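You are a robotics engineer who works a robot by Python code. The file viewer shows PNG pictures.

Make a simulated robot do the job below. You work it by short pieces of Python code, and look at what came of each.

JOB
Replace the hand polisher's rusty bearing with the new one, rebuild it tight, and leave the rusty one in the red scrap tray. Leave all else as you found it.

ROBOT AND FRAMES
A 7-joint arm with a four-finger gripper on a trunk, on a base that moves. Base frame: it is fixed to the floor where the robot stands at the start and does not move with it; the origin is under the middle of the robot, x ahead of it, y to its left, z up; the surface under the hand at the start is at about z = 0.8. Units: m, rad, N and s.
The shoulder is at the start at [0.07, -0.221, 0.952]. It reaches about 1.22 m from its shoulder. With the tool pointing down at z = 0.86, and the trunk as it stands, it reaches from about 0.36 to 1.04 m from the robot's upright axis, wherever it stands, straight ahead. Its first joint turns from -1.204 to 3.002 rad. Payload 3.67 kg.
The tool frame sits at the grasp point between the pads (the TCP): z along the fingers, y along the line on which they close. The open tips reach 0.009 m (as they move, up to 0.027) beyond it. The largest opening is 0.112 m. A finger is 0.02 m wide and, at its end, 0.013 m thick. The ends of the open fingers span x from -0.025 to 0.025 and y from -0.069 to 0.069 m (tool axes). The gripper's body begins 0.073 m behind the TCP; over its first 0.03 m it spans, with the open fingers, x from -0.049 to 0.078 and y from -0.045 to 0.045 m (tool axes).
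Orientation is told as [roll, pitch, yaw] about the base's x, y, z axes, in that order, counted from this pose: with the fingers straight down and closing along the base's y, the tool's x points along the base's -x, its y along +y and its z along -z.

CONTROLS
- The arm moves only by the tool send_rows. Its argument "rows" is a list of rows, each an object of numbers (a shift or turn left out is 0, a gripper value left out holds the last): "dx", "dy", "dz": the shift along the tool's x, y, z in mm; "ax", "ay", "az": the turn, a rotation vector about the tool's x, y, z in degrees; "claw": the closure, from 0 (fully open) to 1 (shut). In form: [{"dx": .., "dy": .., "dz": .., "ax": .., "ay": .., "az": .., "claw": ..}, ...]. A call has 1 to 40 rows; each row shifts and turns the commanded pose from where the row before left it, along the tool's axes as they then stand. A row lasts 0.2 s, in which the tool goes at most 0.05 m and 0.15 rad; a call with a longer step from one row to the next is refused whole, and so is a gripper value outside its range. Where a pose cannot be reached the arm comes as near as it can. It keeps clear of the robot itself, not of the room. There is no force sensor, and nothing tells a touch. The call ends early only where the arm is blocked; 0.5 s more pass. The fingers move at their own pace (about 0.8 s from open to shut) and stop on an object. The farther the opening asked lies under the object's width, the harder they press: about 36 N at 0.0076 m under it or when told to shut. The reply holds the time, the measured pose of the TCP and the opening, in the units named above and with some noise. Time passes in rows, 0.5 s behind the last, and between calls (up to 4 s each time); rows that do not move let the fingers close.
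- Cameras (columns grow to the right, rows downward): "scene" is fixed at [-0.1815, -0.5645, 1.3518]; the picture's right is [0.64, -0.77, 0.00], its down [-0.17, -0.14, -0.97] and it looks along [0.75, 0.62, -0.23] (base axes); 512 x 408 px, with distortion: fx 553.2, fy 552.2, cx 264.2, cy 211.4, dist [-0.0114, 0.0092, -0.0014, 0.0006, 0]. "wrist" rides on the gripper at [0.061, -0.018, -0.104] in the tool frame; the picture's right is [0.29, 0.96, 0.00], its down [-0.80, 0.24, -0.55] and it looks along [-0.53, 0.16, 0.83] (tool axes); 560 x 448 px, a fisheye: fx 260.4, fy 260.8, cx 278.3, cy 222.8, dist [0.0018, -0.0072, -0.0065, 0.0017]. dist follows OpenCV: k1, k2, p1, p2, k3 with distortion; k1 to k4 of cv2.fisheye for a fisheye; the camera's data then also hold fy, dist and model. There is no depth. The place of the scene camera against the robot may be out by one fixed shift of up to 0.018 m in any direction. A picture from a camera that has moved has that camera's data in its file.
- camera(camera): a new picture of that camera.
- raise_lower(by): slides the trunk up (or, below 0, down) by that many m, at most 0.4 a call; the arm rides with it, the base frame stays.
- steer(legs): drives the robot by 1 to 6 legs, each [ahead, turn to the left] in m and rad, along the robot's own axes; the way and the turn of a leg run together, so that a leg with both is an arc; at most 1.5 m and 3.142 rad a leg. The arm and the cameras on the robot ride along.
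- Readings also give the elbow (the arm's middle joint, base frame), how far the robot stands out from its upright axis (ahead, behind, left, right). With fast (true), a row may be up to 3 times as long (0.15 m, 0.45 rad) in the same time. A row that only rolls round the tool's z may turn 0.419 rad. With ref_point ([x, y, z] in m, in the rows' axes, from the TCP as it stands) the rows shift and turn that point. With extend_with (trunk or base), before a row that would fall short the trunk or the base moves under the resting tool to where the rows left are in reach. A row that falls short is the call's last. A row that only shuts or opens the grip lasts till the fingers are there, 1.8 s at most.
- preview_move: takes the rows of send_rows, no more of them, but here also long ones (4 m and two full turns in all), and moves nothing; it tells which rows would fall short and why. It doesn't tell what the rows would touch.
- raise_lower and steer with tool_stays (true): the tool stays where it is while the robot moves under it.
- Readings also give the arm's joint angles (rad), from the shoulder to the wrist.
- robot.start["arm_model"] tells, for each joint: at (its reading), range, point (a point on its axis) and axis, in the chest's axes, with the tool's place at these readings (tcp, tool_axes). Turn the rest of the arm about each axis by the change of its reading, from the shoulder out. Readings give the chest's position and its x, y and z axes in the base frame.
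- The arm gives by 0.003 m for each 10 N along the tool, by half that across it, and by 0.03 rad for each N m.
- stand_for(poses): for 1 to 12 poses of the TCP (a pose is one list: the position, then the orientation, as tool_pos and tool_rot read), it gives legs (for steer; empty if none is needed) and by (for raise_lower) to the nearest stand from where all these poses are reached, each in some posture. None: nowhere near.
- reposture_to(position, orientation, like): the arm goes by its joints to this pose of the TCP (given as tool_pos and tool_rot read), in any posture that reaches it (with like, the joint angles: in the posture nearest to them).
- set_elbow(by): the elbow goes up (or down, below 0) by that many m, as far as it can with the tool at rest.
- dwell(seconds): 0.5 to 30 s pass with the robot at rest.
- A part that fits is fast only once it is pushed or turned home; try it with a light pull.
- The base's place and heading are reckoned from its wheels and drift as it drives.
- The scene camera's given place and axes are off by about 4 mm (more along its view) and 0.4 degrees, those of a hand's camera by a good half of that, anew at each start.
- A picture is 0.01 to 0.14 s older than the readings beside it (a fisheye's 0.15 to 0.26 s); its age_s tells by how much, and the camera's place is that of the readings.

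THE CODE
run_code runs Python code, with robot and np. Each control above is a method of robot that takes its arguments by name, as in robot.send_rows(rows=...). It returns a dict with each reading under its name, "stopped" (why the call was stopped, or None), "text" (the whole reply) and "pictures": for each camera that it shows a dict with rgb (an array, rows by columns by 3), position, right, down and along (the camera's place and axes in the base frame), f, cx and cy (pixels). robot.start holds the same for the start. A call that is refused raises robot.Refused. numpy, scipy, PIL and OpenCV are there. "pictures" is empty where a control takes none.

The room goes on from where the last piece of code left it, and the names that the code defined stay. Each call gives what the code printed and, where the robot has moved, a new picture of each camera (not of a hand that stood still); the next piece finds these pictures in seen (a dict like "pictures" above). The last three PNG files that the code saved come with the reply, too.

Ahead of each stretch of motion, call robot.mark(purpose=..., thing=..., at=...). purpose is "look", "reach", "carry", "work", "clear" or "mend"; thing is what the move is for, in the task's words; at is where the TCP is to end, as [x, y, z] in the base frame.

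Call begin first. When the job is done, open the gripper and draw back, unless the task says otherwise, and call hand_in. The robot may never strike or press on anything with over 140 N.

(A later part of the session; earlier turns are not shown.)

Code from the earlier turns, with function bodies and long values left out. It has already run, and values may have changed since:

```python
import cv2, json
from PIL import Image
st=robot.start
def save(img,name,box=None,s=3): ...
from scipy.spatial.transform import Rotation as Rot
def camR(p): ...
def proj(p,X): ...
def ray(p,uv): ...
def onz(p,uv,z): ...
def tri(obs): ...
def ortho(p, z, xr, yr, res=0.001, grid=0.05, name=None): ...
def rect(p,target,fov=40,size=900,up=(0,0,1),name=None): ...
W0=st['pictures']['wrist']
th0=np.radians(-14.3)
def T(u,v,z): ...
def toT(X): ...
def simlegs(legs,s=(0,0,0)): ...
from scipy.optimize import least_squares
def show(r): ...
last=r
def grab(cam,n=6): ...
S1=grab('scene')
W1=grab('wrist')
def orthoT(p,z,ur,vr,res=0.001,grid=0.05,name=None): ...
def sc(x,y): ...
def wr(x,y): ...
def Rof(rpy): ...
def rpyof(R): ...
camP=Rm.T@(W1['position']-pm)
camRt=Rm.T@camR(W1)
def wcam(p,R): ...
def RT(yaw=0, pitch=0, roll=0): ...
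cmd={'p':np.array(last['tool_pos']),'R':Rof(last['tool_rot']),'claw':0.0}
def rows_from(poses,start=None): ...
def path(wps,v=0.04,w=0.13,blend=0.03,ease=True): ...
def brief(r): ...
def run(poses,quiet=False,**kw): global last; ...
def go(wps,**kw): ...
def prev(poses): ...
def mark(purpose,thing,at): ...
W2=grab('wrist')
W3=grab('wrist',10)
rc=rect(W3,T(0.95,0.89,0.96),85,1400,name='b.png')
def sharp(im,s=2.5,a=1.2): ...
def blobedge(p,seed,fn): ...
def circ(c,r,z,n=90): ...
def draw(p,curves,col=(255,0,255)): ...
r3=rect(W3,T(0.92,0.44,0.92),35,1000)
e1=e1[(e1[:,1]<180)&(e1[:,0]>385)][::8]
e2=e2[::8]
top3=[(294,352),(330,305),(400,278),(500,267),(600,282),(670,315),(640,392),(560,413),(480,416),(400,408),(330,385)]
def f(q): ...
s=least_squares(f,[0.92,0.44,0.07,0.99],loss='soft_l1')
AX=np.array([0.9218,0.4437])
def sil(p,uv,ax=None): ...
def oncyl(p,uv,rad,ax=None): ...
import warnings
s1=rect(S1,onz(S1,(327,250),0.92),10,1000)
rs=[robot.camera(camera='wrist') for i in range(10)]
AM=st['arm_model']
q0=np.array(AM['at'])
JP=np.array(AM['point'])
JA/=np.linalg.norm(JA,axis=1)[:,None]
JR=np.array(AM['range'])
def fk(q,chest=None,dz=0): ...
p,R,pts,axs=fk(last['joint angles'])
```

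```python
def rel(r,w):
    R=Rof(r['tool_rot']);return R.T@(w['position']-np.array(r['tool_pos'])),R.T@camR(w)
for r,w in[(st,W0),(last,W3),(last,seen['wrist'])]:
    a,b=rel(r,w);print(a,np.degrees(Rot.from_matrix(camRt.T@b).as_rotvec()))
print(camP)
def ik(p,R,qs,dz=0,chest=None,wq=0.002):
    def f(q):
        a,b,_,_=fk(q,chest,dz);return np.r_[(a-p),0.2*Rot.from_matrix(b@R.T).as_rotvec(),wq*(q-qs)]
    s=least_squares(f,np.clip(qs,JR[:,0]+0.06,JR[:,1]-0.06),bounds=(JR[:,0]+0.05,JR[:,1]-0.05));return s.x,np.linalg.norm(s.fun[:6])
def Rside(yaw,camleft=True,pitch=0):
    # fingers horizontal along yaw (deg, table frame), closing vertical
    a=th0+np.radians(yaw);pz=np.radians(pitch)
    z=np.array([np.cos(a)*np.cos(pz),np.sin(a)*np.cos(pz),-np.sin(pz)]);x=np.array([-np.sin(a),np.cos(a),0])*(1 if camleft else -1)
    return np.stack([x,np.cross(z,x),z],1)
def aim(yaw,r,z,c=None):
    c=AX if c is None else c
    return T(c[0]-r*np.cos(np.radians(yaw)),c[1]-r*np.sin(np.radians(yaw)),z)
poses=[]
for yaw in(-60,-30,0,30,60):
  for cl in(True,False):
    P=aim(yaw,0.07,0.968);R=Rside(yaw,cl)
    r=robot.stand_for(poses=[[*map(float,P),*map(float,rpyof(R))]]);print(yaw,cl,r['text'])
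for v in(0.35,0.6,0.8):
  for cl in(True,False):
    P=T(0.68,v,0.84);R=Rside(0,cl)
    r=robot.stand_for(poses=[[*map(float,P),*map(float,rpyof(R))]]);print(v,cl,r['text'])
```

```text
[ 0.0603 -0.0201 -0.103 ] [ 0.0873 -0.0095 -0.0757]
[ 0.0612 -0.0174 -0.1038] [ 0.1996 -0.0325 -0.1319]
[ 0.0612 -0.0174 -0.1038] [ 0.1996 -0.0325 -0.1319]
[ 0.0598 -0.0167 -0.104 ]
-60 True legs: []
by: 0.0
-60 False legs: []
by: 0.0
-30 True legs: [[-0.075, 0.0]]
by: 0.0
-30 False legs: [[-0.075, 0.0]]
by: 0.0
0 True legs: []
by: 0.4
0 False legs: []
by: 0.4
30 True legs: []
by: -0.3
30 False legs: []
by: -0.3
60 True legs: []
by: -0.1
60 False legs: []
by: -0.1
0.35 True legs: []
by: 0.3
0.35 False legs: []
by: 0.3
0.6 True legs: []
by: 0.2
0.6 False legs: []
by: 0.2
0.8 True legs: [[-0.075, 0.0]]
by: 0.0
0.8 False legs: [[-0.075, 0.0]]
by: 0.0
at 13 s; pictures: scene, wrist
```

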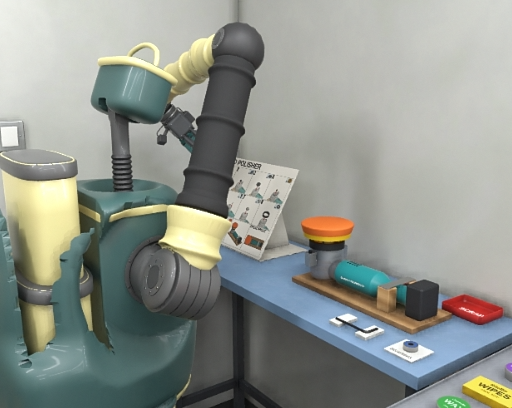

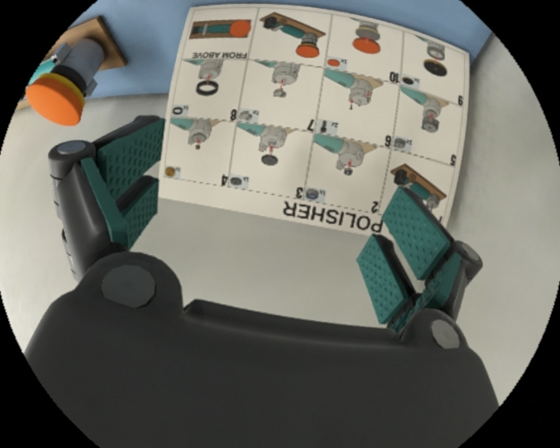

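```python
camP=np.array([0.0607,-0.018,-0.1037])
def simpath(poses,q,dz=0,du=0,dv=0,pr=0):
    ch=(np.array(last['chest position'])+T(du,dv,0),np.array(last['chest axes']).T);out=[];worst=0
    for i,(p,R,c) in enumerate(poses):
        q,e=ik(p,R,q,dz,ch);out.append(q);worst=max(worst,e)
        if pr and (i%pr==0 or i==len(poses)-1):
            pts=fk(q,ch,dz)[2];print(i,np.round(q,2),round(e,4),'elb',np.round(toT(pts[3]),2),'wr',np.round(toT(pts[5]),2))
    return np.array(out),worst
for du,dz in[(0,0.3),(-0.1,0.15),(-0.1,0.3)]:
  for cl in(True,False):
    ch=(np.array(last['chest position'])+T(du,0,0),np.array(last['chest axes']).T)
    q,e=ik(cmd['p'],cmd['R'],np.array(last['joint angles']),dz,ch)
    print('---',du,dz,cl,np.round(q,2))
    wps=[(aim(0,0.16,0.97),Rside(0,cl)),(aim(0,0.07,0.968),Rside(0,cl)),(aim(60,0.07,0.968),Rside(60,cl)),(aim(10,0.07,1.02),Rside(10,cl)),(T(0.69,0.38,0.95),Rside(10,cl)),(T(0.69,0.38,0.84),Rside(10,cl)),(T(0.65,0.37,0.84),Rside(10,cl)),(T(0.66,0.37,0.98),Rside(10,cl)),(T(0.92,0.44,1.0),RT(0))]
    sv=dict(cmd)
    for w in wps:
        Q,e=simpath(path([w]),q,dz,du);q=Q[-1];cmd['p'],cmd['R']=w
        pts=fk(q,ch,dz)[2];print(np.round(q,2),round(e,4),'elb',np.round(toT(pts[3]),2),'wr',np.round(toT(pts[5]),2))
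    cmd.update(sv)
```

```text
--- 0 0.3 True [ 2.4  -0.35  1.31  1.95 -1.49 -1.4   2.46]
[ 1.07  0.66  1.6   2.46 -2.81 -1.96  2.95] 0.2413 elb [0.83 0.06 1.05] wr [0.76 0.53 1.09]
[ 1.11  0.7   1.66  2.46 -2.81 -1.96  2.95] 0.2317 elb [0.82 0.04 1.07] wr [0.79 0.52 1.12]
[ 0.41  1.42  2.05  2.33 -2.34  0.36  1.73] 0.1887 elb [ 0.51 -0.16  1.16] wr [0.78 0.19 0.97]
[ 0.72  0.99  1.44  2.46 -1.24  1.45  0.17] 0.0727 elb [ 0.65 -0.07  1.01] wr [0.67 0.4  0.92]
[ 0.39  1.14  1.24  2.46 -1.73  1.57  0.28] 0.0782 elb [ 0.53 -0.11  1.02] wr [0.48 0.34 0.85]
[ 0.35  1.13  1.26  2.44 -1.52  1.52  0.28] 0.0551 elb [ 0.52 -0.11  1.01] wr [0.47 0.34 0.84]
[ 0.29  1.15  1.21  2.44 -1.61  1.56  0.29] 0.0 elb [ 0.5  -0.11  1.01] wr [0.43 0.33 0.84]
[ 0.28  1.18  1.29  2.46 -1.88  1.58  0.31] 0.0888 elb [ 0.5  -0.12  1.03] wr [0.46 0.33 0.85]
[ 1.76  0.85  1.28  2.28 -1.57 -1.38  1.41] 0.1387 elb [ 0.81 -0.02  1.31] wr [0.92 0.44 1.22]
--- 0 0.3 False [ 2.4  -0.35  1.31  1.95 -1.49 -1.4   2.46]
[ 1.89 -0.35  0.48  2.46 -2.09 -1.96  1.8 ] 0.1335 elb [0.91 0.54 1.37] wr [0.64 0.57 0.98]
[ 1.95 -0.35  0.29  2.46 -2.44 -1.96  1.78] 0.1246 elb [0.91 0.54 1.4 ] wr [0.69 0.5  0.97]
[ 1.94 -0.35  0.05  2.46 -2.81 -1.96  1.75] 0.2171 elb [0.91 0.53 1.39] wr [0.72 0.42 0.97]
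[ 2.02 -0.35  0.21  2.46 -2.61 -1.96  1.76] 0.2059 elb [0.9  0.54 1.43] wr [0.72 0.48 0.99]
[ 1.7  -0.35  0.32  2.46 -2.08 -1.96  1.96] 0.2009 elb [0.93 0.54 1.28] wr [0.61 0.51 0.92]
[ 1.52 -0.35  0.08  2.46 -2.55 -1.96  1.9 ] 0.1932 elb [0.93 0.53 1.19] wr [0.58 0.43 0.88]
[ 1.46 -0.35  0.11  2.46 -2.41 -1.96  1.97] 0.1752 elb [0.92 0.53 1.16] wr [0.55 0.44 0.87]
[ 1.71 -0.35  0.4   2.46 -1.85 -1.96  2.04] 0.2293 elb [0.93 0.54 1.29] wr [0.6  0.54 0.93]
[ 1.63  0.87  1.43  2.28 -1.6  -1.48  1.41] 0.2185 elb [ 0.81 -0.03  1.27] wr [0.92 0.44 1.22]
--- -0.1 0.15 True [ 2.54 -0.21  1.27  1.77 -1.34 -1.35  2.08]
[ 1.31  0.68  1.76  2.46 -2.81 -1.96  2.95] 0.181 elb [0.76 0.05 1.  ] wr [0.71 0.52 1.07]
[ 1.32  0.77  1.78  2.46 -2.81 -1.83  2.95] 0.1695 elb [0.73 0.01 1.01] wr [0.72 0.49 1.08]
[ 0.81  1.39  2.07  2.3  -2.81  0.19  2.54] 0.1211 elb [ 0.45 -0.16  1.03] wr [0.78 0.19 0.97]
[ 0.6   1.01  2.52  2.46 -2.81 -0.83  2.49] 0.1093 elb [ 0.54 -0.08  0.88] wr [0.74 0.32 1.05]
[ 0.25  1.19  1.9   2.46 -1.67  1.22  0.45] 0.1967 elb [ 0.41 -0.12  0.89] wr [0.56 0.32 0.76]
[ 0.61  1.16  1.34  2.46 -1.5   1.44  0.34] 0.1323 elb [ 0.48 -0.11  0.9 ] wr [0.5  0.33 0.73]
[ 0.55  1.19  1.29  2.46 -1.64  1.49  0.37] 0.0859 elb [ 0.46 -0.12  0.9 ] wr [0.46 0.32 0.72]
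[ 0.76  1.27  1.31  2.46 -1.76  1.41  0.53] 0.1696 elb [ 0.47 -0.14  0.96] wr [0.55 0.29 0.76]
[ 1.56  0.78  1.84  2.02 -1.47 -1.8   1.26] 0.1731 elb [0.74 0.01 1.11] wr [0.92 0.44 1.22]
--- -0.1 0.15 False [ 2.54 -0.21  1.27  1.77 -1.34 -1.35  2.08]
[ 2.26 -0.35  0.49  2.46 -2.14 -1.96  1.7 ] 0.1174 elb [0.74 0.54 1.38] wr [0.63 0.57 0.91]
[ 2.25 -0.28  0.26  2.46 -2.62 -1.96  1.67] 0.1084 elb [0.75 0.5  1.39] wr [0.67 0.48 0.91]
[ 2.24 -0.35  0.04  2.46 -2.81 -1.96  1.94] 0.2121 elb [0.75 0.53 1.38] wr [0.69 0.42 0.91]
[ 2.32 -0.35  0.09  2.46 -2.81 -1.96  1.81] 0.2002 elb [0.73 0.53 1.41] wr [0.7  0.44 0.93]
[ 2.13 -0.35  0.4   2.46 -2.06 -1.96  1.83] 0.199 elb [0.77 0.54 1.33] wr [0.62 0.54 0.87]
[ 1.88 -0.35  0.17  2.46 -2.42 -1.96  1.88] 0.1932 elb [0.82 0.53 1.21] wr [0.58 0.47 0.8 ]
[ 1.84 -0.35  0.25  2.46 -2.21 -1.96  1.93] 0.1855 elb [0.82 0.54 1.2 ] wr [0.56 0.49 0.79]
[ 2.2  -0.35  0.52  2.46 -1.83 -1.96  1.82] 0.228 elb [0.75 0.54 1.36] wr [0.61 0.58 0.9 ]
[ 1.87  0.8   1.46  2.02 -1.34 -1.58  1.22] 0.2185 elb [0.72 0.   1.21] wr [0.92 0.44 1.22]
--- -0.1 0.3 True [ 2.43 -0.34  1.15  1.85 -1.48 -1.24  2.3 ]
[ 1.12  0.72  1.66  2.46 -2.81 -1.92  2.95] 0.1827 elb [0.72 0.03 1.07] wr [0.69 0.51 1.12]
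[ 1.12  0.94  1.72  2.46 -2.81 -1.47  2.95] 0.175 elb [ 0.65 -0.05  1.11] wr [0.72 0.43 1.13]
[ 0.56  1.28  2.06  2.16 -2.66  0.31  2.14] 0.1397 elb [ 0.46 -0.14  1.11] wr [0.78 0.19 0.97]
[ 0.68  1.01  1.77  2.46 -0.81  1.23  0.03] 0.024 elb [ 0.54 -0.07  1.02] wr [0.65 0.4  0.99]
[ 0.62  1.15  1.29  2.46 -1.43  1.46  0.32] 0.0524 elb [ 0.48 -0.11  1.05] wr [0.49 0.34 0.87]
[ 0.57  1.11  1.27  2.4  -1.3   1.44  0.33] 0.0405 elb [ 0.48 -0.1   1.03] wr [0.47 0.34 0.84]
[ 0.52  1.14  1.22  2.42 -1.39  1.48  0.33] 0.0 elb [ 0.46 -0.11  1.03] wr [0.43 0.33 0.84]
[ 0.56  1.19  1.29  2.46 -1.59  1.48  0.36] 0.0775 elb [ 0.46 -0.12  1.05] wr [0.47 0.32 0.87]
[ 1.86  0.76  1.15  2.05  1.67  1.29 -1.9 ] 0.0986 elb [0.73 0.02 1.35] wr [0.92 0.44 1.22]
--- -0.1 0.3 False [ 2.43 -0.34  1.15  1.85 -1.48 -1.24  2.3 ]
[ 1.96 -0.35  0.27  2.46 -2.48 -1.96  1.78] 0.0696 elb [0.81 0.54 1.4 ] wr [0.59 0.5  0.97]
[ 2.   -0.35  0.11  2.45 -2.73 -1.96  1.79] 0.0588 elb [0.8  0.53 1.42] wr [0.63 0.45 0.98]
[ 1.97 -0.35 -0.01  2.39 -2.81 -1.96  1.85] 0.2082 elb [0.81 0.53 1.41] wr [0.67 0.41 0.96]
[ 2.08 -0.35  0.07  2.46 -2.81 -1.96  1.8 ] 0.1953 elb [0.79 0.53 1.46] wr [0.65 0.43 1.  ]
[ 1.8  -0.35  0.09  2.46 -2.56 -1.96  1.88] 0.141 elb [0.83 0.53 1.33] wr [0.57 0.44 0.93]
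[ 1.65 -0.35 -0.05  2.46 -2.81 -1.96  1.87] 0.133 elb [0.83 0.53 1.25] wr [0.54 0.39 0.9 ]
[ 1.59 -0.35 -0.03  2.46 -2.73 -1.96  1.9 ] 0.1232 elb [0.83 0.53 1.22] wr [0.51 0.4  0.89]
[ 1.83 -0.35  0.2   2.46 -2.3  -1.96  1.92] 0.1751 elb [0.82 0.53 1.34] wr [0.56 0.47 0.94]
[ 1.72  0.79  1.33  2.05 -1.54 -1.4   1.24] 0.1645 elb [0.73 0.   1.3 ] wr [0.92 0.44 1.22]
at 13 s; pictures: none, as the robot has not moved
```

```python
QM=JR.mean(1);QH=(JR[:,1]-JR[:,0])/2
def ik2(p,R,qs,ch,dz):
    def f(q):
        a,b,pts,_=fk(q,ch,dz)
        return np.r_[(a-p),0.2*Rot.from_matrix(b@R.T).as_rotvec(),0.002*(q-qs),0.002*((q-QM)/QH)**3]
    s=least_squares(f,np.clip(qs,JR[:,0]+0.06,JR[:,1]-0.06),bounds=(JR[:,0]+0.05,JR[:,1]-0.05));return s.x,np.linalg.norm(s.fun[:6])
cl=True
wps=[(aim(0,0.16,0.97),Rside(0,cl)),(aim(0,0.07,0.968),Rside(0,cl)),(aim(-30,0.07,0.968),Rside(-30,cl)),(aim(55,0.07,0.968),Rside(55,cl)),(aim(10,0.07,1.02),Rside(10,cl)),(T(0.69,0.38,0.95),Rside(10,cl)),(T(0.69,0.38,0.84),Rside(10,cl)),(T(0.65,0.37,0.84),Rside(10,cl)),(T(0.66,0.37,0.98),Rside(10,cl)),(T(0.92,0.44,1.0),RT(0)),(T(0.8,0.7,0.84),RT(0)),(T(0.8,0.1,0.84),RT(0)),(T(1.05,0.1,0.84),RT(0))]
for du,dv,dz in[(-0.12,0,0.3),(-0.12,0,0.42),(-0.22,-0.2,0.25)]:
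    ch=(np.array(last['chest position'])+T(du,dv,0),np.array(last['chest axes']).T)
    q,e=ik2(*wps[0],np.array([1.2,0.9,1.2,2.2,0,1.2,0]),ch,dz)
    print('---',du,dv,dz)
    sv=dict(cmd);cmd['p'],cmd['R']=wps[0]
    for w in wps:
        E=0
        for p,R,c in path([w]): q,e=ik2(p,R,q,ch,dz);E=max(E,e)
        cmd['p'],cmd['R']=w
        pts=fk(q,ch,dz)[2];print(np.round(q,2),round(E,4),'elb',np.round(toT(pts[3]),2),'wr',np.round(toT(pts[5]),2))
    cmd.update(sv)
```

```text
--- -0.12 0 0.3
[ 0.75  0.86  1.44  2.46 -1.01  1.69  0.02] 0.0263 elb [ 0.57 -0.02  0.98] wr [0.55 0.46 0.94]
[ 0.75  0.89  1.65  2.41 -0.76  1.5   0.  ] 0.0199 elb [ 0.57 -0.03  0.99] wr [0.63 0.44 0.97]
[ 0.34  0.41  2.13  2.23 -1.1   1.75 -0.44] 0.0 elb [0.51 0.17 0.8 ] wr [0.67 0.59 0.97]
[ 1.19  1.28  1.34  2.17 -1.93  0.42  1.49] 0.0001 elb [ 0.49 -0.14  1.18] wr [0.75 0.2  0.97]
[ 1.17  1.01  1.29  2.46 -0.7   1.39  0.21] 0.0116 elb [ 0.61 -0.07  1.12] wr [0.64 0.39 1.01]
[ 0.68  1.15  1.29  2.46 -1.36  1.44  0.33] 0.0469 elb [ 0.47 -0.11  1.05] wr [0.49 0.34 0.88]
[ 0.53  1.11  1.36  2.39 -1.27  1.39  0.32] 0.0355 elb [ 0.45 -0.1   1.02] wr [0.47 0.34 0.84]
[ 0.44  1.15  1.36  2.41 -1.36  1.41  0.33] 0.0 elb [ 0.42 -0.11  1.03] wr [0.43 0.33 0.84]
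[ 0.55  1.19  1.37  2.46 -1.53  1.42  0.37] 0.0731 elb [ 0.44 -0.12  1.06] wr [0.47 0.32 0.88]
[ 1.93  0.72  1.07  2.    1.71  1.23 -1.95] 0.0905 elb [0.72 0.03 1.38] wr [0.92 0.44 1.22]
[ 1.69  0.19  1.06  1.95  1.49  1.07 -1.39] 0.0 elb [0.84 0.28 1.29] wr [0.8  0.7  1.06]
[ 2.09  1.34  0.56  2.09  1.42  1.08 -2.41] 0.0 elb [ 0.46 -0.15  1.29] wr [0.8  0.1  1.06]
[ 1.74  0.95  0.92  1.48  1.73  1.07 -2.68] 0.0 elb [ 0.65 -0.06  1.29] wr [1.05 0.1  1.06]
--- -0.12 0 0.42
[ 0.69  0.86  1.35  2.32 -1.03  1.63  0.18] 0.0 elb [ 0.55 -0.02  1.08] wr [0.54 0.44 0.97]
[ 0.63  0.85  1.59  2.21 -0.94  1.44  0.16] 0.0 elb [ 0.55 -0.02  1.07] wr [0.63 0.44 0.97]
[ 0.28  0.45  2.04  2.05 -1.13  1.71 -0.18] 0.0 elb [0.48 0.15 0.91] wr [0.67 0.59 0.97]
[ 1.12  1.16  1.2   1.99 -1.97  0.61  1.43] 0.0 elb [ 0.54 -0.11  1.26] wr [0.75 0.2  0.97]
[ 0.96  0.97  1.31  2.31 -0.87  1.35  0.28] 0.0 elb [ 0.59 -0.06  1.18] wr [0.63 0.39 1.02]
[ 0.57  1.1   1.31  2.37 -1.28  1.41  0.34] 0.0 elb [ 0.46 -0.1   1.14] wr [0.47 0.34 0.95]
[ 0.42  1.    1.4   2.13 -1.37  1.38  0.47] 0.0 elb [ 0.45 -0.07  1.09] wr [0.47 0.34 0.84]
[ 0.33  1.03  1.41  2.15 -1.44  1.4   0.48] 0.0 elb [ 0.42 -0.08  1.09] wr [0.43 0.33 0.84]
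[ 0.37  1.17  1.49  2.45 -1.34  1.36  0.3 ] 0.0 elb [ 0.41 -0.12  1.15] wr [0.44 0.33 0.98]
[ 1.81  0.66  0.95  1.96  1.58  1.07 -1.9 ] 0.0217 elb [0.75 0.05 1.45] wr [0.92 0.44 1.22]
[ 1.51  0.16  0.99  1.83  1.33  1.03 -1.38] 0.0 elb [0.84 0.29 1.32] wr [0.8  0.7  1.06]
[ 1.97  1.06  0.32  1.96  1.38  0.67 -2.27] 0.0 elb [ 0.58 -0.1   1.44] wr [0.8  0.1  1.06]
[ 1.58  0.86  0.88  1.35  1.76  0.91 -2.71] 0.0 elb [ 0.69 -0.03  1.35] wr [1.05 0.1  1.06]
--- -0.22 -0.2 0.25
[ 0.9   0.41  1.61  2.27 -0.67  1.78 -0.2 ] 0.0 elb [ 0.61 -0.03  0.9 ] wr [0.54 0.44 0.97]
[ 0.8   0.41  1.82  2.12 -0.65  1.54 -0.26] 0.0 elb [ 0.59 -0.02  0.87] wr [0.63 0.44 0.97]
[ 0.55  0.    2.1   1.83 -1.13  1.75 -0.5 ] 0.0 elb [0.51 0.18 0.77] wr [0.67 0.59 0.97]
[ 1.03  0.87  1.72  2.05 -0.75  0.23  0.33] 0.0 elb [ 0.54 -0.22  1.02] wr [0.75 0.2  0.97]
[ 1.2   0.54  1.53  2.22 -0.4   1.51 -0.01] 0.0 elb [ 0.66 -0.09  1.03] wr [0.63 0.39 1.02]
[ 0.75  0.64  1.6   2.46 -0.79  1.56 -0.2 ] 0.0008 elb [ 0.53 -0.13  0.88] wr [0.47 0.34 0.95]
[ 0.55  0.65  1.63  2.29 -0.98  1.4  -0.08] 0.0 elb [ 0.45 -0.14  0.83] wr [0.47 0.34 0.84]
[ 0.46  0.68  1.63  2.35 -1.05  1.41 -0.11] 0.0 elb [ 0.42 -0.15  0.82] wr [0.43 0.33 0.84]
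[ 0.58  0.58  1.71  2.46 -0.96  1.53 -0.3 ] 0.0324 elb [ 0.48 -0.11  0.83] wr [0.45 0.36 0.94]
[ 1.84  0.32  1.25  1.59  1.83  1.34 -1.95] 0.0397 elb [0.71 0.02 1.32] wr [0.92 0.44 1.22]
[ 1.59 -0.11  1.27  1.41  1.63  1.28 -1.63] 0.0 elb [0.74 0.24 1.2 ] wr [0.8  0.7  1.06]
[ 1.89  0.92  0.87  2.02  1.55  1.09 -2.1 ] 0.0 elb [ 0.55 -0.25  1.28] wr [0.8  0.1  1.06]
[ 1.67  0.63  1.1   1.31  1.77  1.2  -2.52] 0.0 elb [ 0.66 -0.13  1.23] wr [1.05 0.1  1.06]
at 13 s; pictures: none, as the robot has not moved
```

```python
def sync(r):
    global last
    last=r
    w=robot.camera(camera='wrist')['pictures']['wrist']
    R=camR(w)@camRt.T;cmd['R']=R;cmd['p']=w['position']-R@camP
    brief(r)
mark('reach','polishing pad and backing plate',aim(-10,0.17,1.0))
r=robot.steer(legs=[[-0.12,0.0]]);show(r)
if not r['stopped']:
    r=robot.raise_lower(by=0.4);show(r)
sync(r)
W4=grab('wrist')
ch=(np.array(last['chest position']),np.array(last['chest axes']).T)
Pp=aim(-10,0.165,1.0);Rp=Rside(-10,True)
q,e=ik2(Pp,Rp,np.array([0.69,0.86,1.35,2.3,-1.0,1.6,0.18]),ch,0)
for i in range(5): q,e=ik2(Pp,Rp,q,ch,0)
print(q,e);qa=np.array(last['joint angles'])
for s in np.linspace(0,1,11):
    p,R,pts,_=fk(qa+(q-qa)*s);print(round(s,1),toT(p),toT(pts[3]),toT(pts[5]))
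```

```text
stopped None; time_s 14.3; tool_pos [0.8888, 0.6917, 1.1409]; tool_rot [0.006, -0.756, -0.498]; opening 0.1121; joint angles [2.71, -0.143, 1.466, 1.71, -1.155, -1.527, 1.972]; elbow [0.6374, 0.3116, 1.4167]; trunk travel left (down, up) [-0.4, 0.44]; robot x, y, heading [0.3867, 0.4892, -0.248]; 
stopped None; time_s 19.6; tool_pos [0.8887, 0.6916, 1.5401]; tool_rot [0.006, -0.756, -0.498]; opening 0.1121; joint angles [2.71, -0.145, 1.466, 1.71, -1.157, -1.527, 1.974]; elbow [0.6378, 0.3088, 1.812]; trunk travel left (down, up) [-0.8, 0.04]; robot x, y, heading [0.3871, 0.4891, -0.248]; 
t 19.6 stop None T [0.6903 0.8897 1.5401] ypr [-14.2  43.3   0.3] err mm [-0.5  0.8 -0.6] deg [ 0.2 -0.2  0. ] open 0.1121 q [2.71, -0.145, 1.466, 1.71, -1.157, -1.527, 1.974] trunk [-0.8, 0.04]
[ 0.2514  0.6917  1.8869  2.3711 -1.1194  1.5662 -0.1805] 1.8766736883237456e-05
0.0 [0.6903 0.8918 1.5406] [0.5399 0.4598 1.8134] [0.5431 0.9281 1.7021]
0.1 [0.7016 0.9286 1.4639] [0.6491 0.4172 1.7536] [0.6144 0.8888 1.6636]
0.2 [0.6932 0.9589 1.4168] [0.7393 0.3739 1.6659] [0.6781 0.8479 1.6078]
0.3 [0.6875 0.9742 1.399 ] [0.8028 0.3304 1.5568] [0.7293 0.8057 1.5366]
0.4 [0.7009 0.9676 1.397 ] [0.8346 0.2869 1.4351] [0.7636 0.7627 1.4531]
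0.5 [0.7376 0.9351 1.3905] [0.8326 0.2437 1.3104] [0.7775 0.7191 1.3621]
0.6 [0.7885 0.8763 1.3608] [0.7976 0.2011 1.1928] [0.7693 0.6755 1.2693]
0.7 [0.8346 0.7939 1.2984] [0.7335 0.1594 1.0914] [0.7387 0.6323 1.1811]
0.8 [0.8544 0.6938 1.2062] [0.6469 0.119  1.0136] [0.6878 0.5902 1.1035]
0.9 [0.8313 0.5837 1.0994] [0.546  0.0801 0.9645] [0.6202 0.5495 1.0418]
1.0 [0.7593 0.4724 1.    ] [0.4404 0.0431 0.946 ] [0.5412 0.5108 0.9999]
at 20 s; pictures: scene, wrist
```

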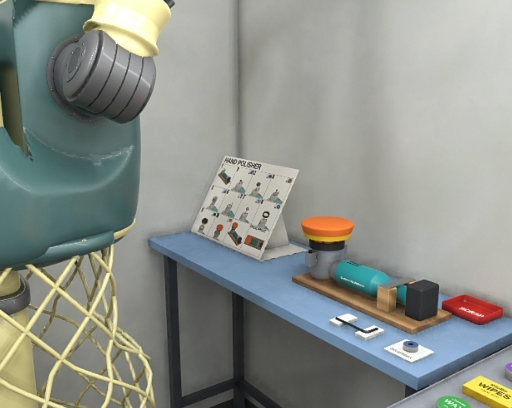

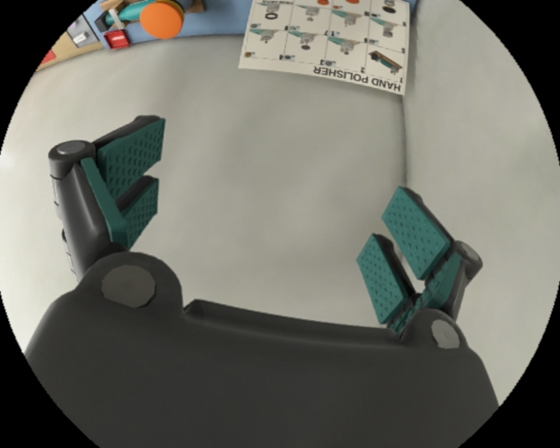

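```python
Pp=aim(0,0.16,0.975);Rp=Rside(0,True)
q,e=ik(Pp,Rp,np.array([0.72,0.88,1.33,2.35,-1.0,1.62,0.18]));print(q,e)
md=1
for s in np.linspace(0,1,21):
    p,R,pts,_=fk(qa+(q-qa)*s);t=toT(p);md=min(md,np.linalg.norm(t-[*AX,0.97]))
    if s>0.65: print(round(s,2),t,toT(pts[3]),toT(pts[5]))
print(md)
if e<1e-3 and md>0.15:
    mark('reach','polishing pad and backing plate',Pp)
    r=robot.reposture_to(position=[*map(float,Pp)],orientation=[*map(float,rpyof(Rp))],like=[*map(float,q)])
    last=r;cmd['p'],cmd['R']=Pp,Rp;brief(r)
    W5=grab('wrist');r5=rect(W5,T(*AX,0.94),60,1100,name='a.png')
```

```text
[ 0.7285  0.8709  1.3441  2.3698 -1.0048  1.6511  0.1495] 1.342687904765845e-06
0.7 [0.8557 0.7641 1.219 ] [0.7665 0.1002 1.2334] [0.7614 0.5748 1.153 ]
0.75 [0.8617 0.7185 1.1813] [0.7401 0.0772 1.1946] [0.7344 0.5513 1.1114]
0.8 [0.8606 0.6686 1.14  ] [0.7094 0.0548 1.1602] [0.7024 0.5284 1.0738]
0.85 [0.8508 0.6151 1.0967] [0.6752 0.0332 1.1309] [0.6663 0.5061 1.0409]
0.9 [0.8314 0.5591 1.0531] [0.6382 0.0124 1.1071] [0.6267 0.4845 1.0132]
0.95 [0.8017 0.5016 1.0118] [ 0.5993 -0.0075  1.089 ] [0.5844 0.4637 0.9912]
1.0 [0.7618 0.4437 0.975 ] [ 0.5594 -0.0265  1.0769] [0.5403 0.4437 0.975 ]
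0.13975845246201343
at 20 s; pictures: none, as the robot has not moved
```

```python
Pp=aim(0,0.18,0.975);Rp=Rside(0,True)
q,e=ik(Pp,Rp,np.array([0.72,0.88,1.33,2.35,-1.0,1.62,0.18]));print(q,e)
mark('reach','polishing pad and backing plate',Pp)
r=robot.reposture_to(position=[*map(float,Pp)],orientation=[*map(float,rpyof(Rp))],like=[*map(float,q)])
last=r;cmd['p'],cmd['R']=Pp,Rp;brief(r)
W5=grab('wrist');r5=rect(W5,T(*AX,0.94),60,1100,name='a.png')
def camtool(w):
    R=camR(w)@camRt.T;return w['position']-R@camP,R
p,R=camtool(W5);print(toT(p-cmd['p'])*1000,np.degrees(Rot.from_matrix(R@cmd['R'].T).as_rotvec()))
```

```text
[ 0.7058  0.8718  1.3256  2.3907 -1.0419  1.6755  0.1368] 2.16619701140152e-06
t 27.9 stop None T [0.7421 0.4434 0.9743] ypr [-90.  -0.  90.] err mm [ 0.3 -0.3 -0.7] deg [ 0. -0.  0.] open 0.1121 q [0.745, 0.864, 1.285, 2.391, -1.03, 1.698, 0.145] trunk [-0.8, 0.04]
[ 0.7491 -0.4897  0.5988] [-0.2127  0.2773  0.0905]
at 28 s; pictures: scene, wrist, a.png
```

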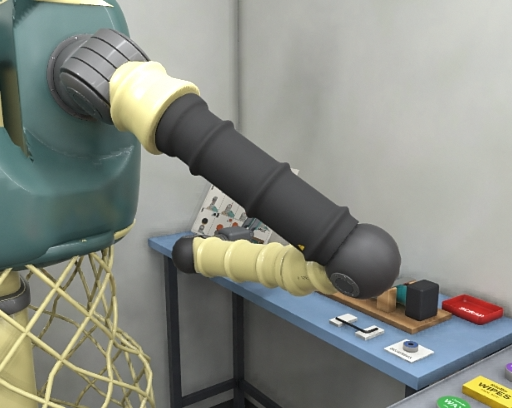

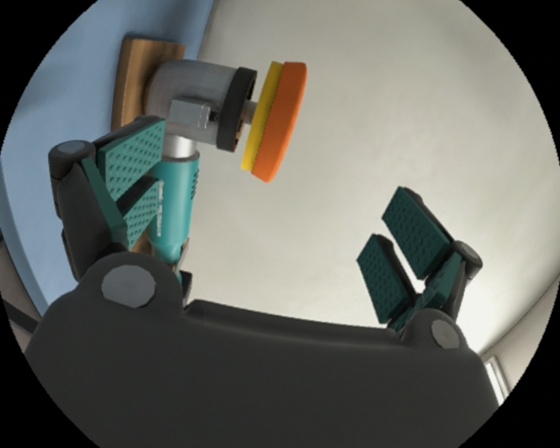

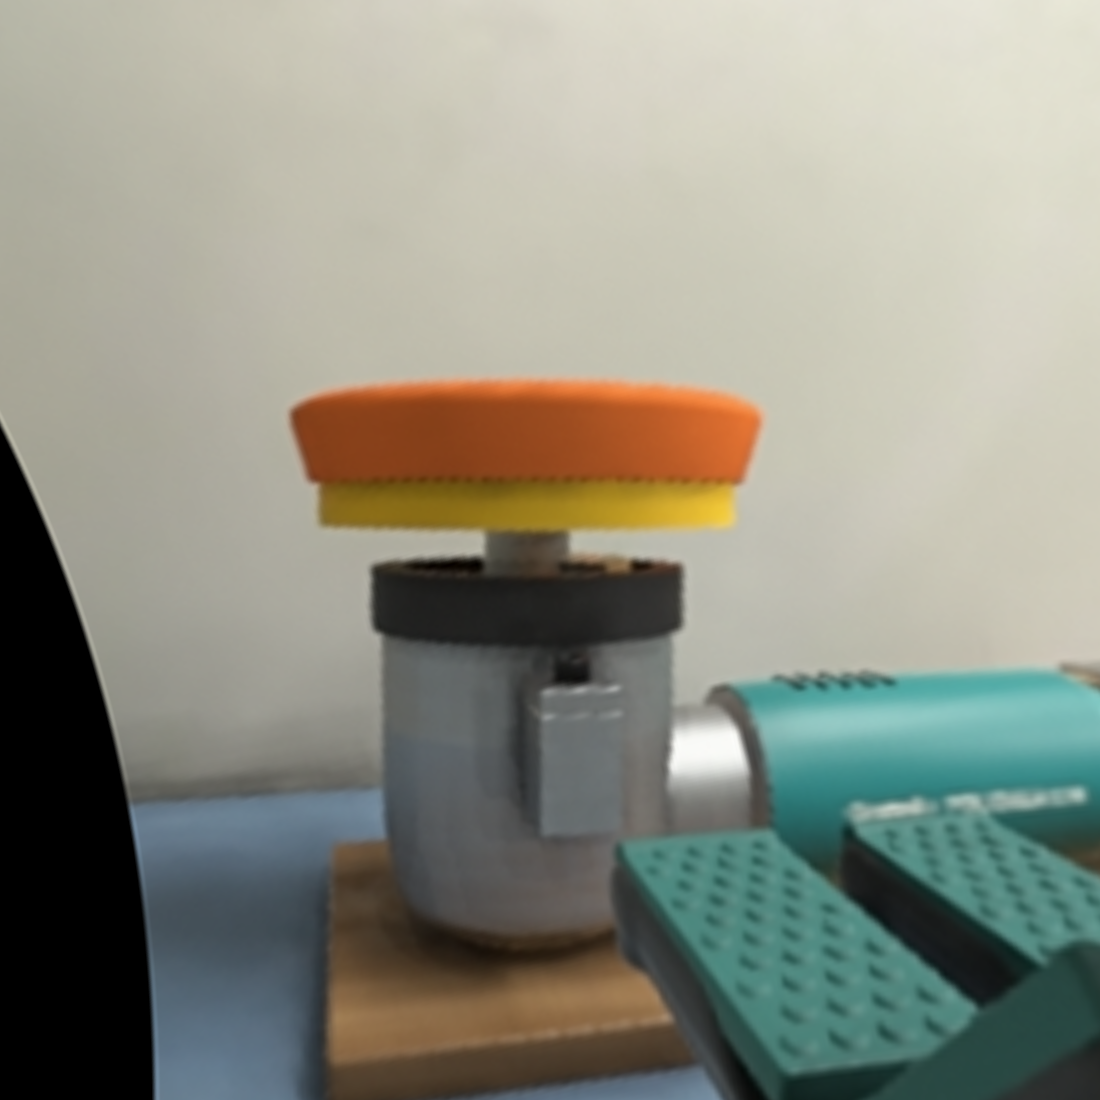

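```python
for nm,uv in [('padtopL',(291,410)),('padtopR',(761,411)),('padbotL',(310,481)),('padbotR',(745,483)),('plateL',(320,523)),('plateR',(734,525)),('hubL',(485,550)),('hubR',(569,550)),('ringL',(372,567)),('ringR',(682,567)),('ringLb',(373,628)),('ringRb',(682,628)),('covL',(384,738)),('covR',(672,700))]: print(nm,sil(r5,uv))
for nm,uv,rad in [('padtop',(527,380),0.069),('padbot',(527,480),0.0645),('platebot',(527,529),0.061),('ringtop',(527,576),0.046),('ringbot',(527,645),0.046),('covbot',(470,749),0.0425)]: print(nm,oncyl(r5,uv,rad))
print(tri([(r5,(570,657)),(W2,wr(568,320)),(r3,(642,537))])[1],toT(tri([(r5,(570,657)),(W2,wr(568,320))])[0]))
def tooly(w,uv,y):
    p,R=camtool(w);o=R.T@(w['position']-p);d=R.T@ray(w,uv);return o+d*(y-o[1])/d[1]
for uv in [(617,845),(773,831),(852,822),(985,813),(780,1075)]: print(tooly(r5,uv,-0.056))
save(sharp(r5['rgb'],5,0.8),'a.png',(300,470,760,860),3)
```

```text
padtopL (0.0754, 0.9806)
padtopR (-0.0622, 0.9809)
padbotL (0.0705, 0.9608)
padbotR (-0.0579, 0.9602)
plateL (0.0679, 0.9487)
plateR (-0.0549, 0.948)
hubL (0.0197, 0.9401)
hubR (-0.0058, 0.94)
ringL (0.0533, 0.9356)
ringR (-0.0398, 0.9352)
ringLb (0.0532, 0.9175)
ringRb (-0.04, 0.9169)
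covL (0.0504, 0.8843)
covR (-0.0372, 0.8949)
padtop [0.8556 0.4631 0.9833]
padbot [0.86   0.4623 0.9605]
platebot [0.8635 0.4617 0.9488]
ringtop [0.8784 0.4589 0.9361]
ringbot [0.8784 0.459  0.9182]
covbot [0.8904 0.4724 0.8886]
[array([17.5, -7.2]), array([2.7, 0.5]), array([-3.6,  5.2])] [0.8657 0.4469 0.9166]
[ 0.1562 -0.056  -0.1869]
[ 0.1191 -0.056  -0.1595]
[ 0.1084 -0.056  -0.1518]
[ 0.0962 -0.056  -0.1425]
[ 0.1262 -0.056  -0.1419]
at 28 s; pictures: a.png
```

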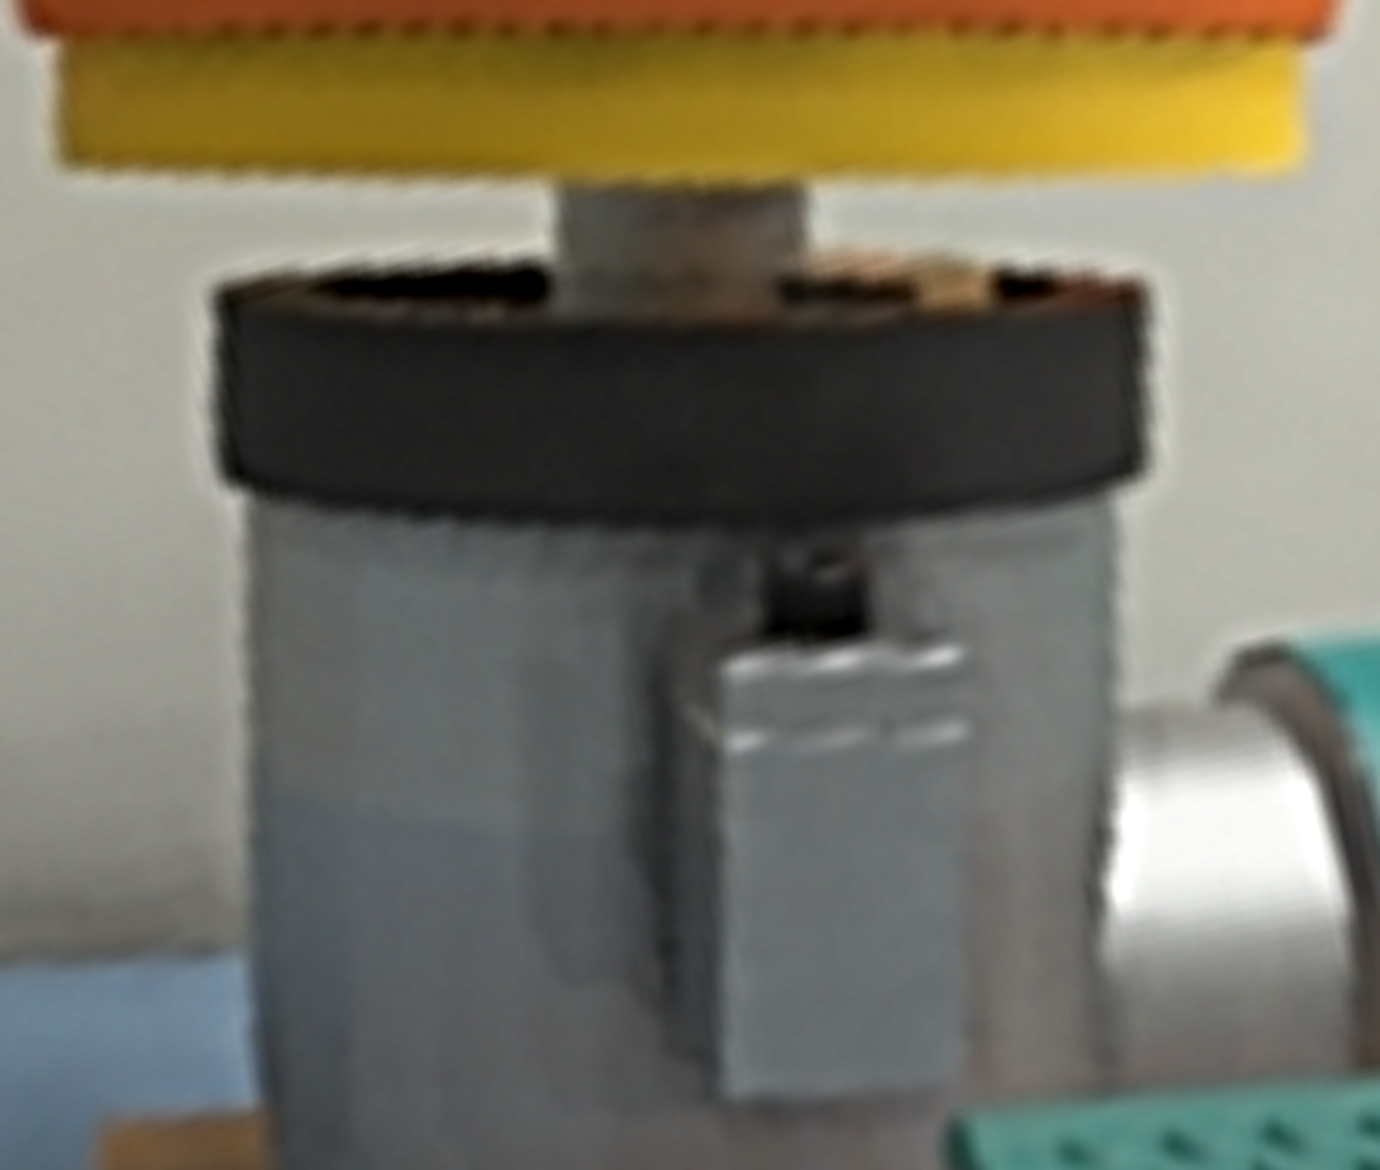

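```python
def tooly(w,uv,y,real=None):
    p,R=camtool(real or w);o=R.T@(w['position']-p);d=R.T@ray(w,uv);return o+d*(y-o[1])/d[1]
for uv in [(617,845),(773,831),(852,822),(985,813),(780,1075)]: print(tooly(r5,uv,-0.056,W5))
AX=np.array([0.9225,0.4505])
P=aim(0,0.112,0.966);mark('reach','polishing pad and backing plate',aim(0,0.075,0.966))
go([(P,Rp,0.54)],v=0.025)
W6=grab('wrist');r6=rect(W6,T(*AX,0.95),70,1300,name='a.png')
p,R=camtool(W6);print(toT(p-cmd['p'])*1000,np.degrees(Rot.from_matrix(R@cmd['R'].T).as_rotvec()))
```

```text
[ 0.0327 -0.056  -0.0062]
[ 0.0144 -0.056  -0.0059]
[ 0.0042 -0.056  -0.0052]
[-0.0127 -0.056  -0.0059]
[ 0.0336 -0.056  -0.0479]
t 29.1 stop None T [0.8101 0.4497 0.9645] ypr [-90.1  -0.1  90.1] err mm [-0.4 -0.8 -1.5] deg [ 0.1 -0.1 -0.1] open 0.0514 q [0.805, 0.836, 1.342, 2.29, -0.925, 1.618, 0.195] trunk [-0.8, 0.04]
[ 0.3436 -0.2391 -1.0846] [-0.2059  0.1259  0.0003]
at 29 s; pictures: scene, wrist, a.png
```

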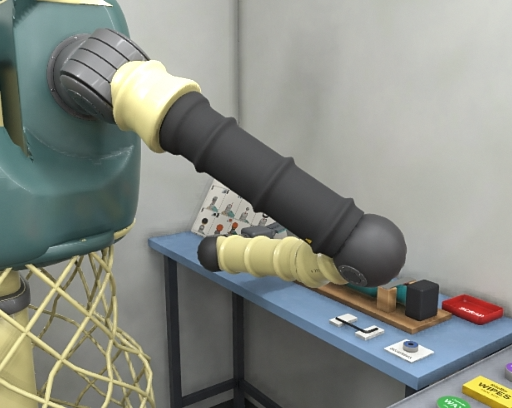

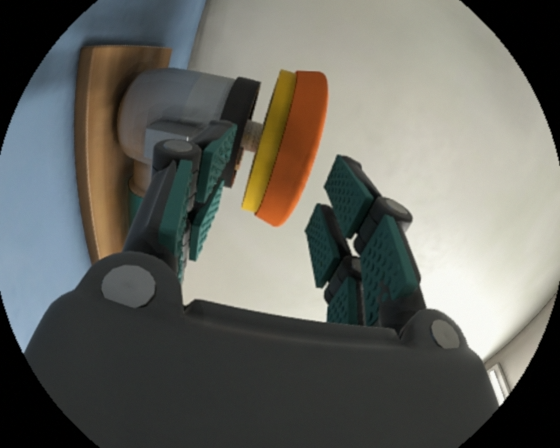

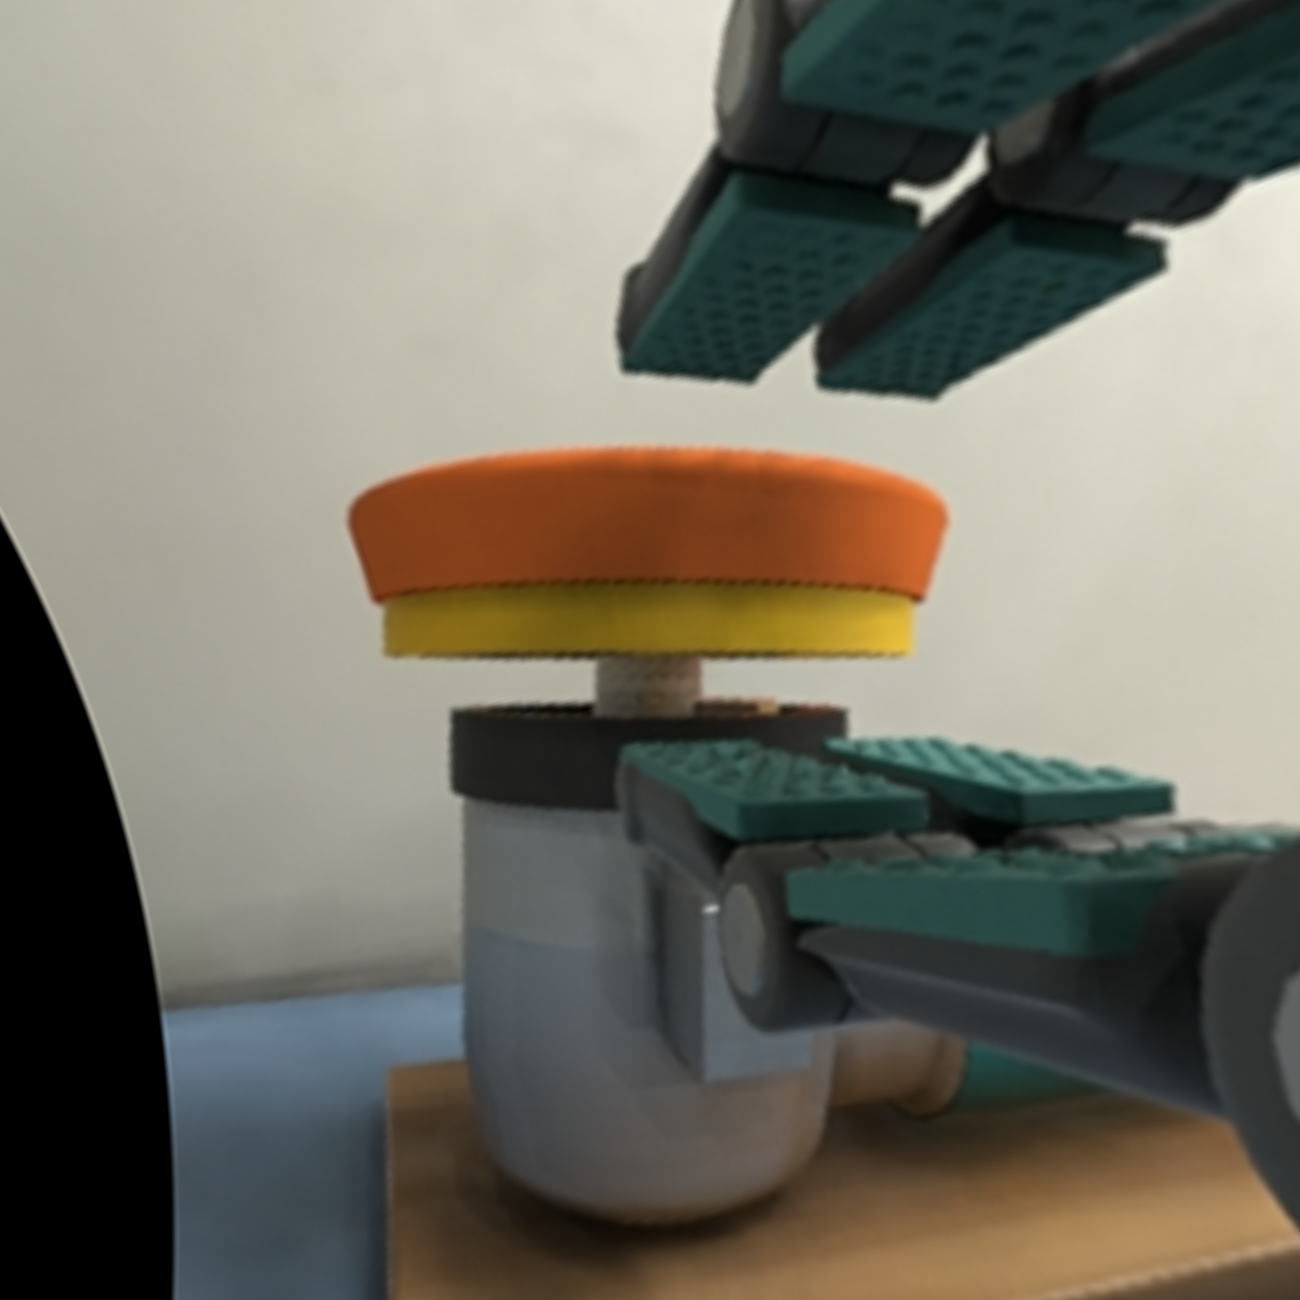

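```python
def zoom(p,box,s=10,name=None,sh=0.6,marks=(),step=10,gamma=1.0):
    x0,y0,x1,y1=box
    a=cv2.resize(np.ascontiguousarray(p['rgb'][y0:y1,x0:x1]),None,fx=s,fy=s,interpolation=cv2.INTER_CUBIC)
    if sh: a=sharp(a,s*1.0,sh)
    if gamma!=1: a=(255*(a/255.)**gamma).astype(np.uint8)
    for x in range((x0//step+1)*step,x1,step):
        c=int((x-x0+.5)*s);cv2.line(a,(c,0),(c,8),(255,255,0),1);cv2.putText(a,str(x),(c-14,22),0,0.45,(255,255,0),1)
    for y in range((y0//step+1)*step,y1,step):
        c=int((y-y0+.5)*s);cv2.line(a,(0,c),(8,c),(255,255,0),1);cv2.putText(a,str(y),(10,c+5),0,0.45,(255,255,0),1)
    for u in marks:
        cv2.circle(a,(int((u[0]-x0+.5)*s*16),int((u[1]-y0+.5)*s*16)),28,(255,0,255),-1,cv2.LINE_AA,4)
    if name: Image.fromarray(a).save(name)
    return a
a=zoom(W3,(85,105,185,255),8);b=zoom(W3,(345,175,460,325),8)
Image.fromarray(np.hstack([a,b])).save('a.png')
zoom(W6,(185,110,385,300),7,'b.png');
```

```text
at 29 s; pictures: a.png, b.png
```

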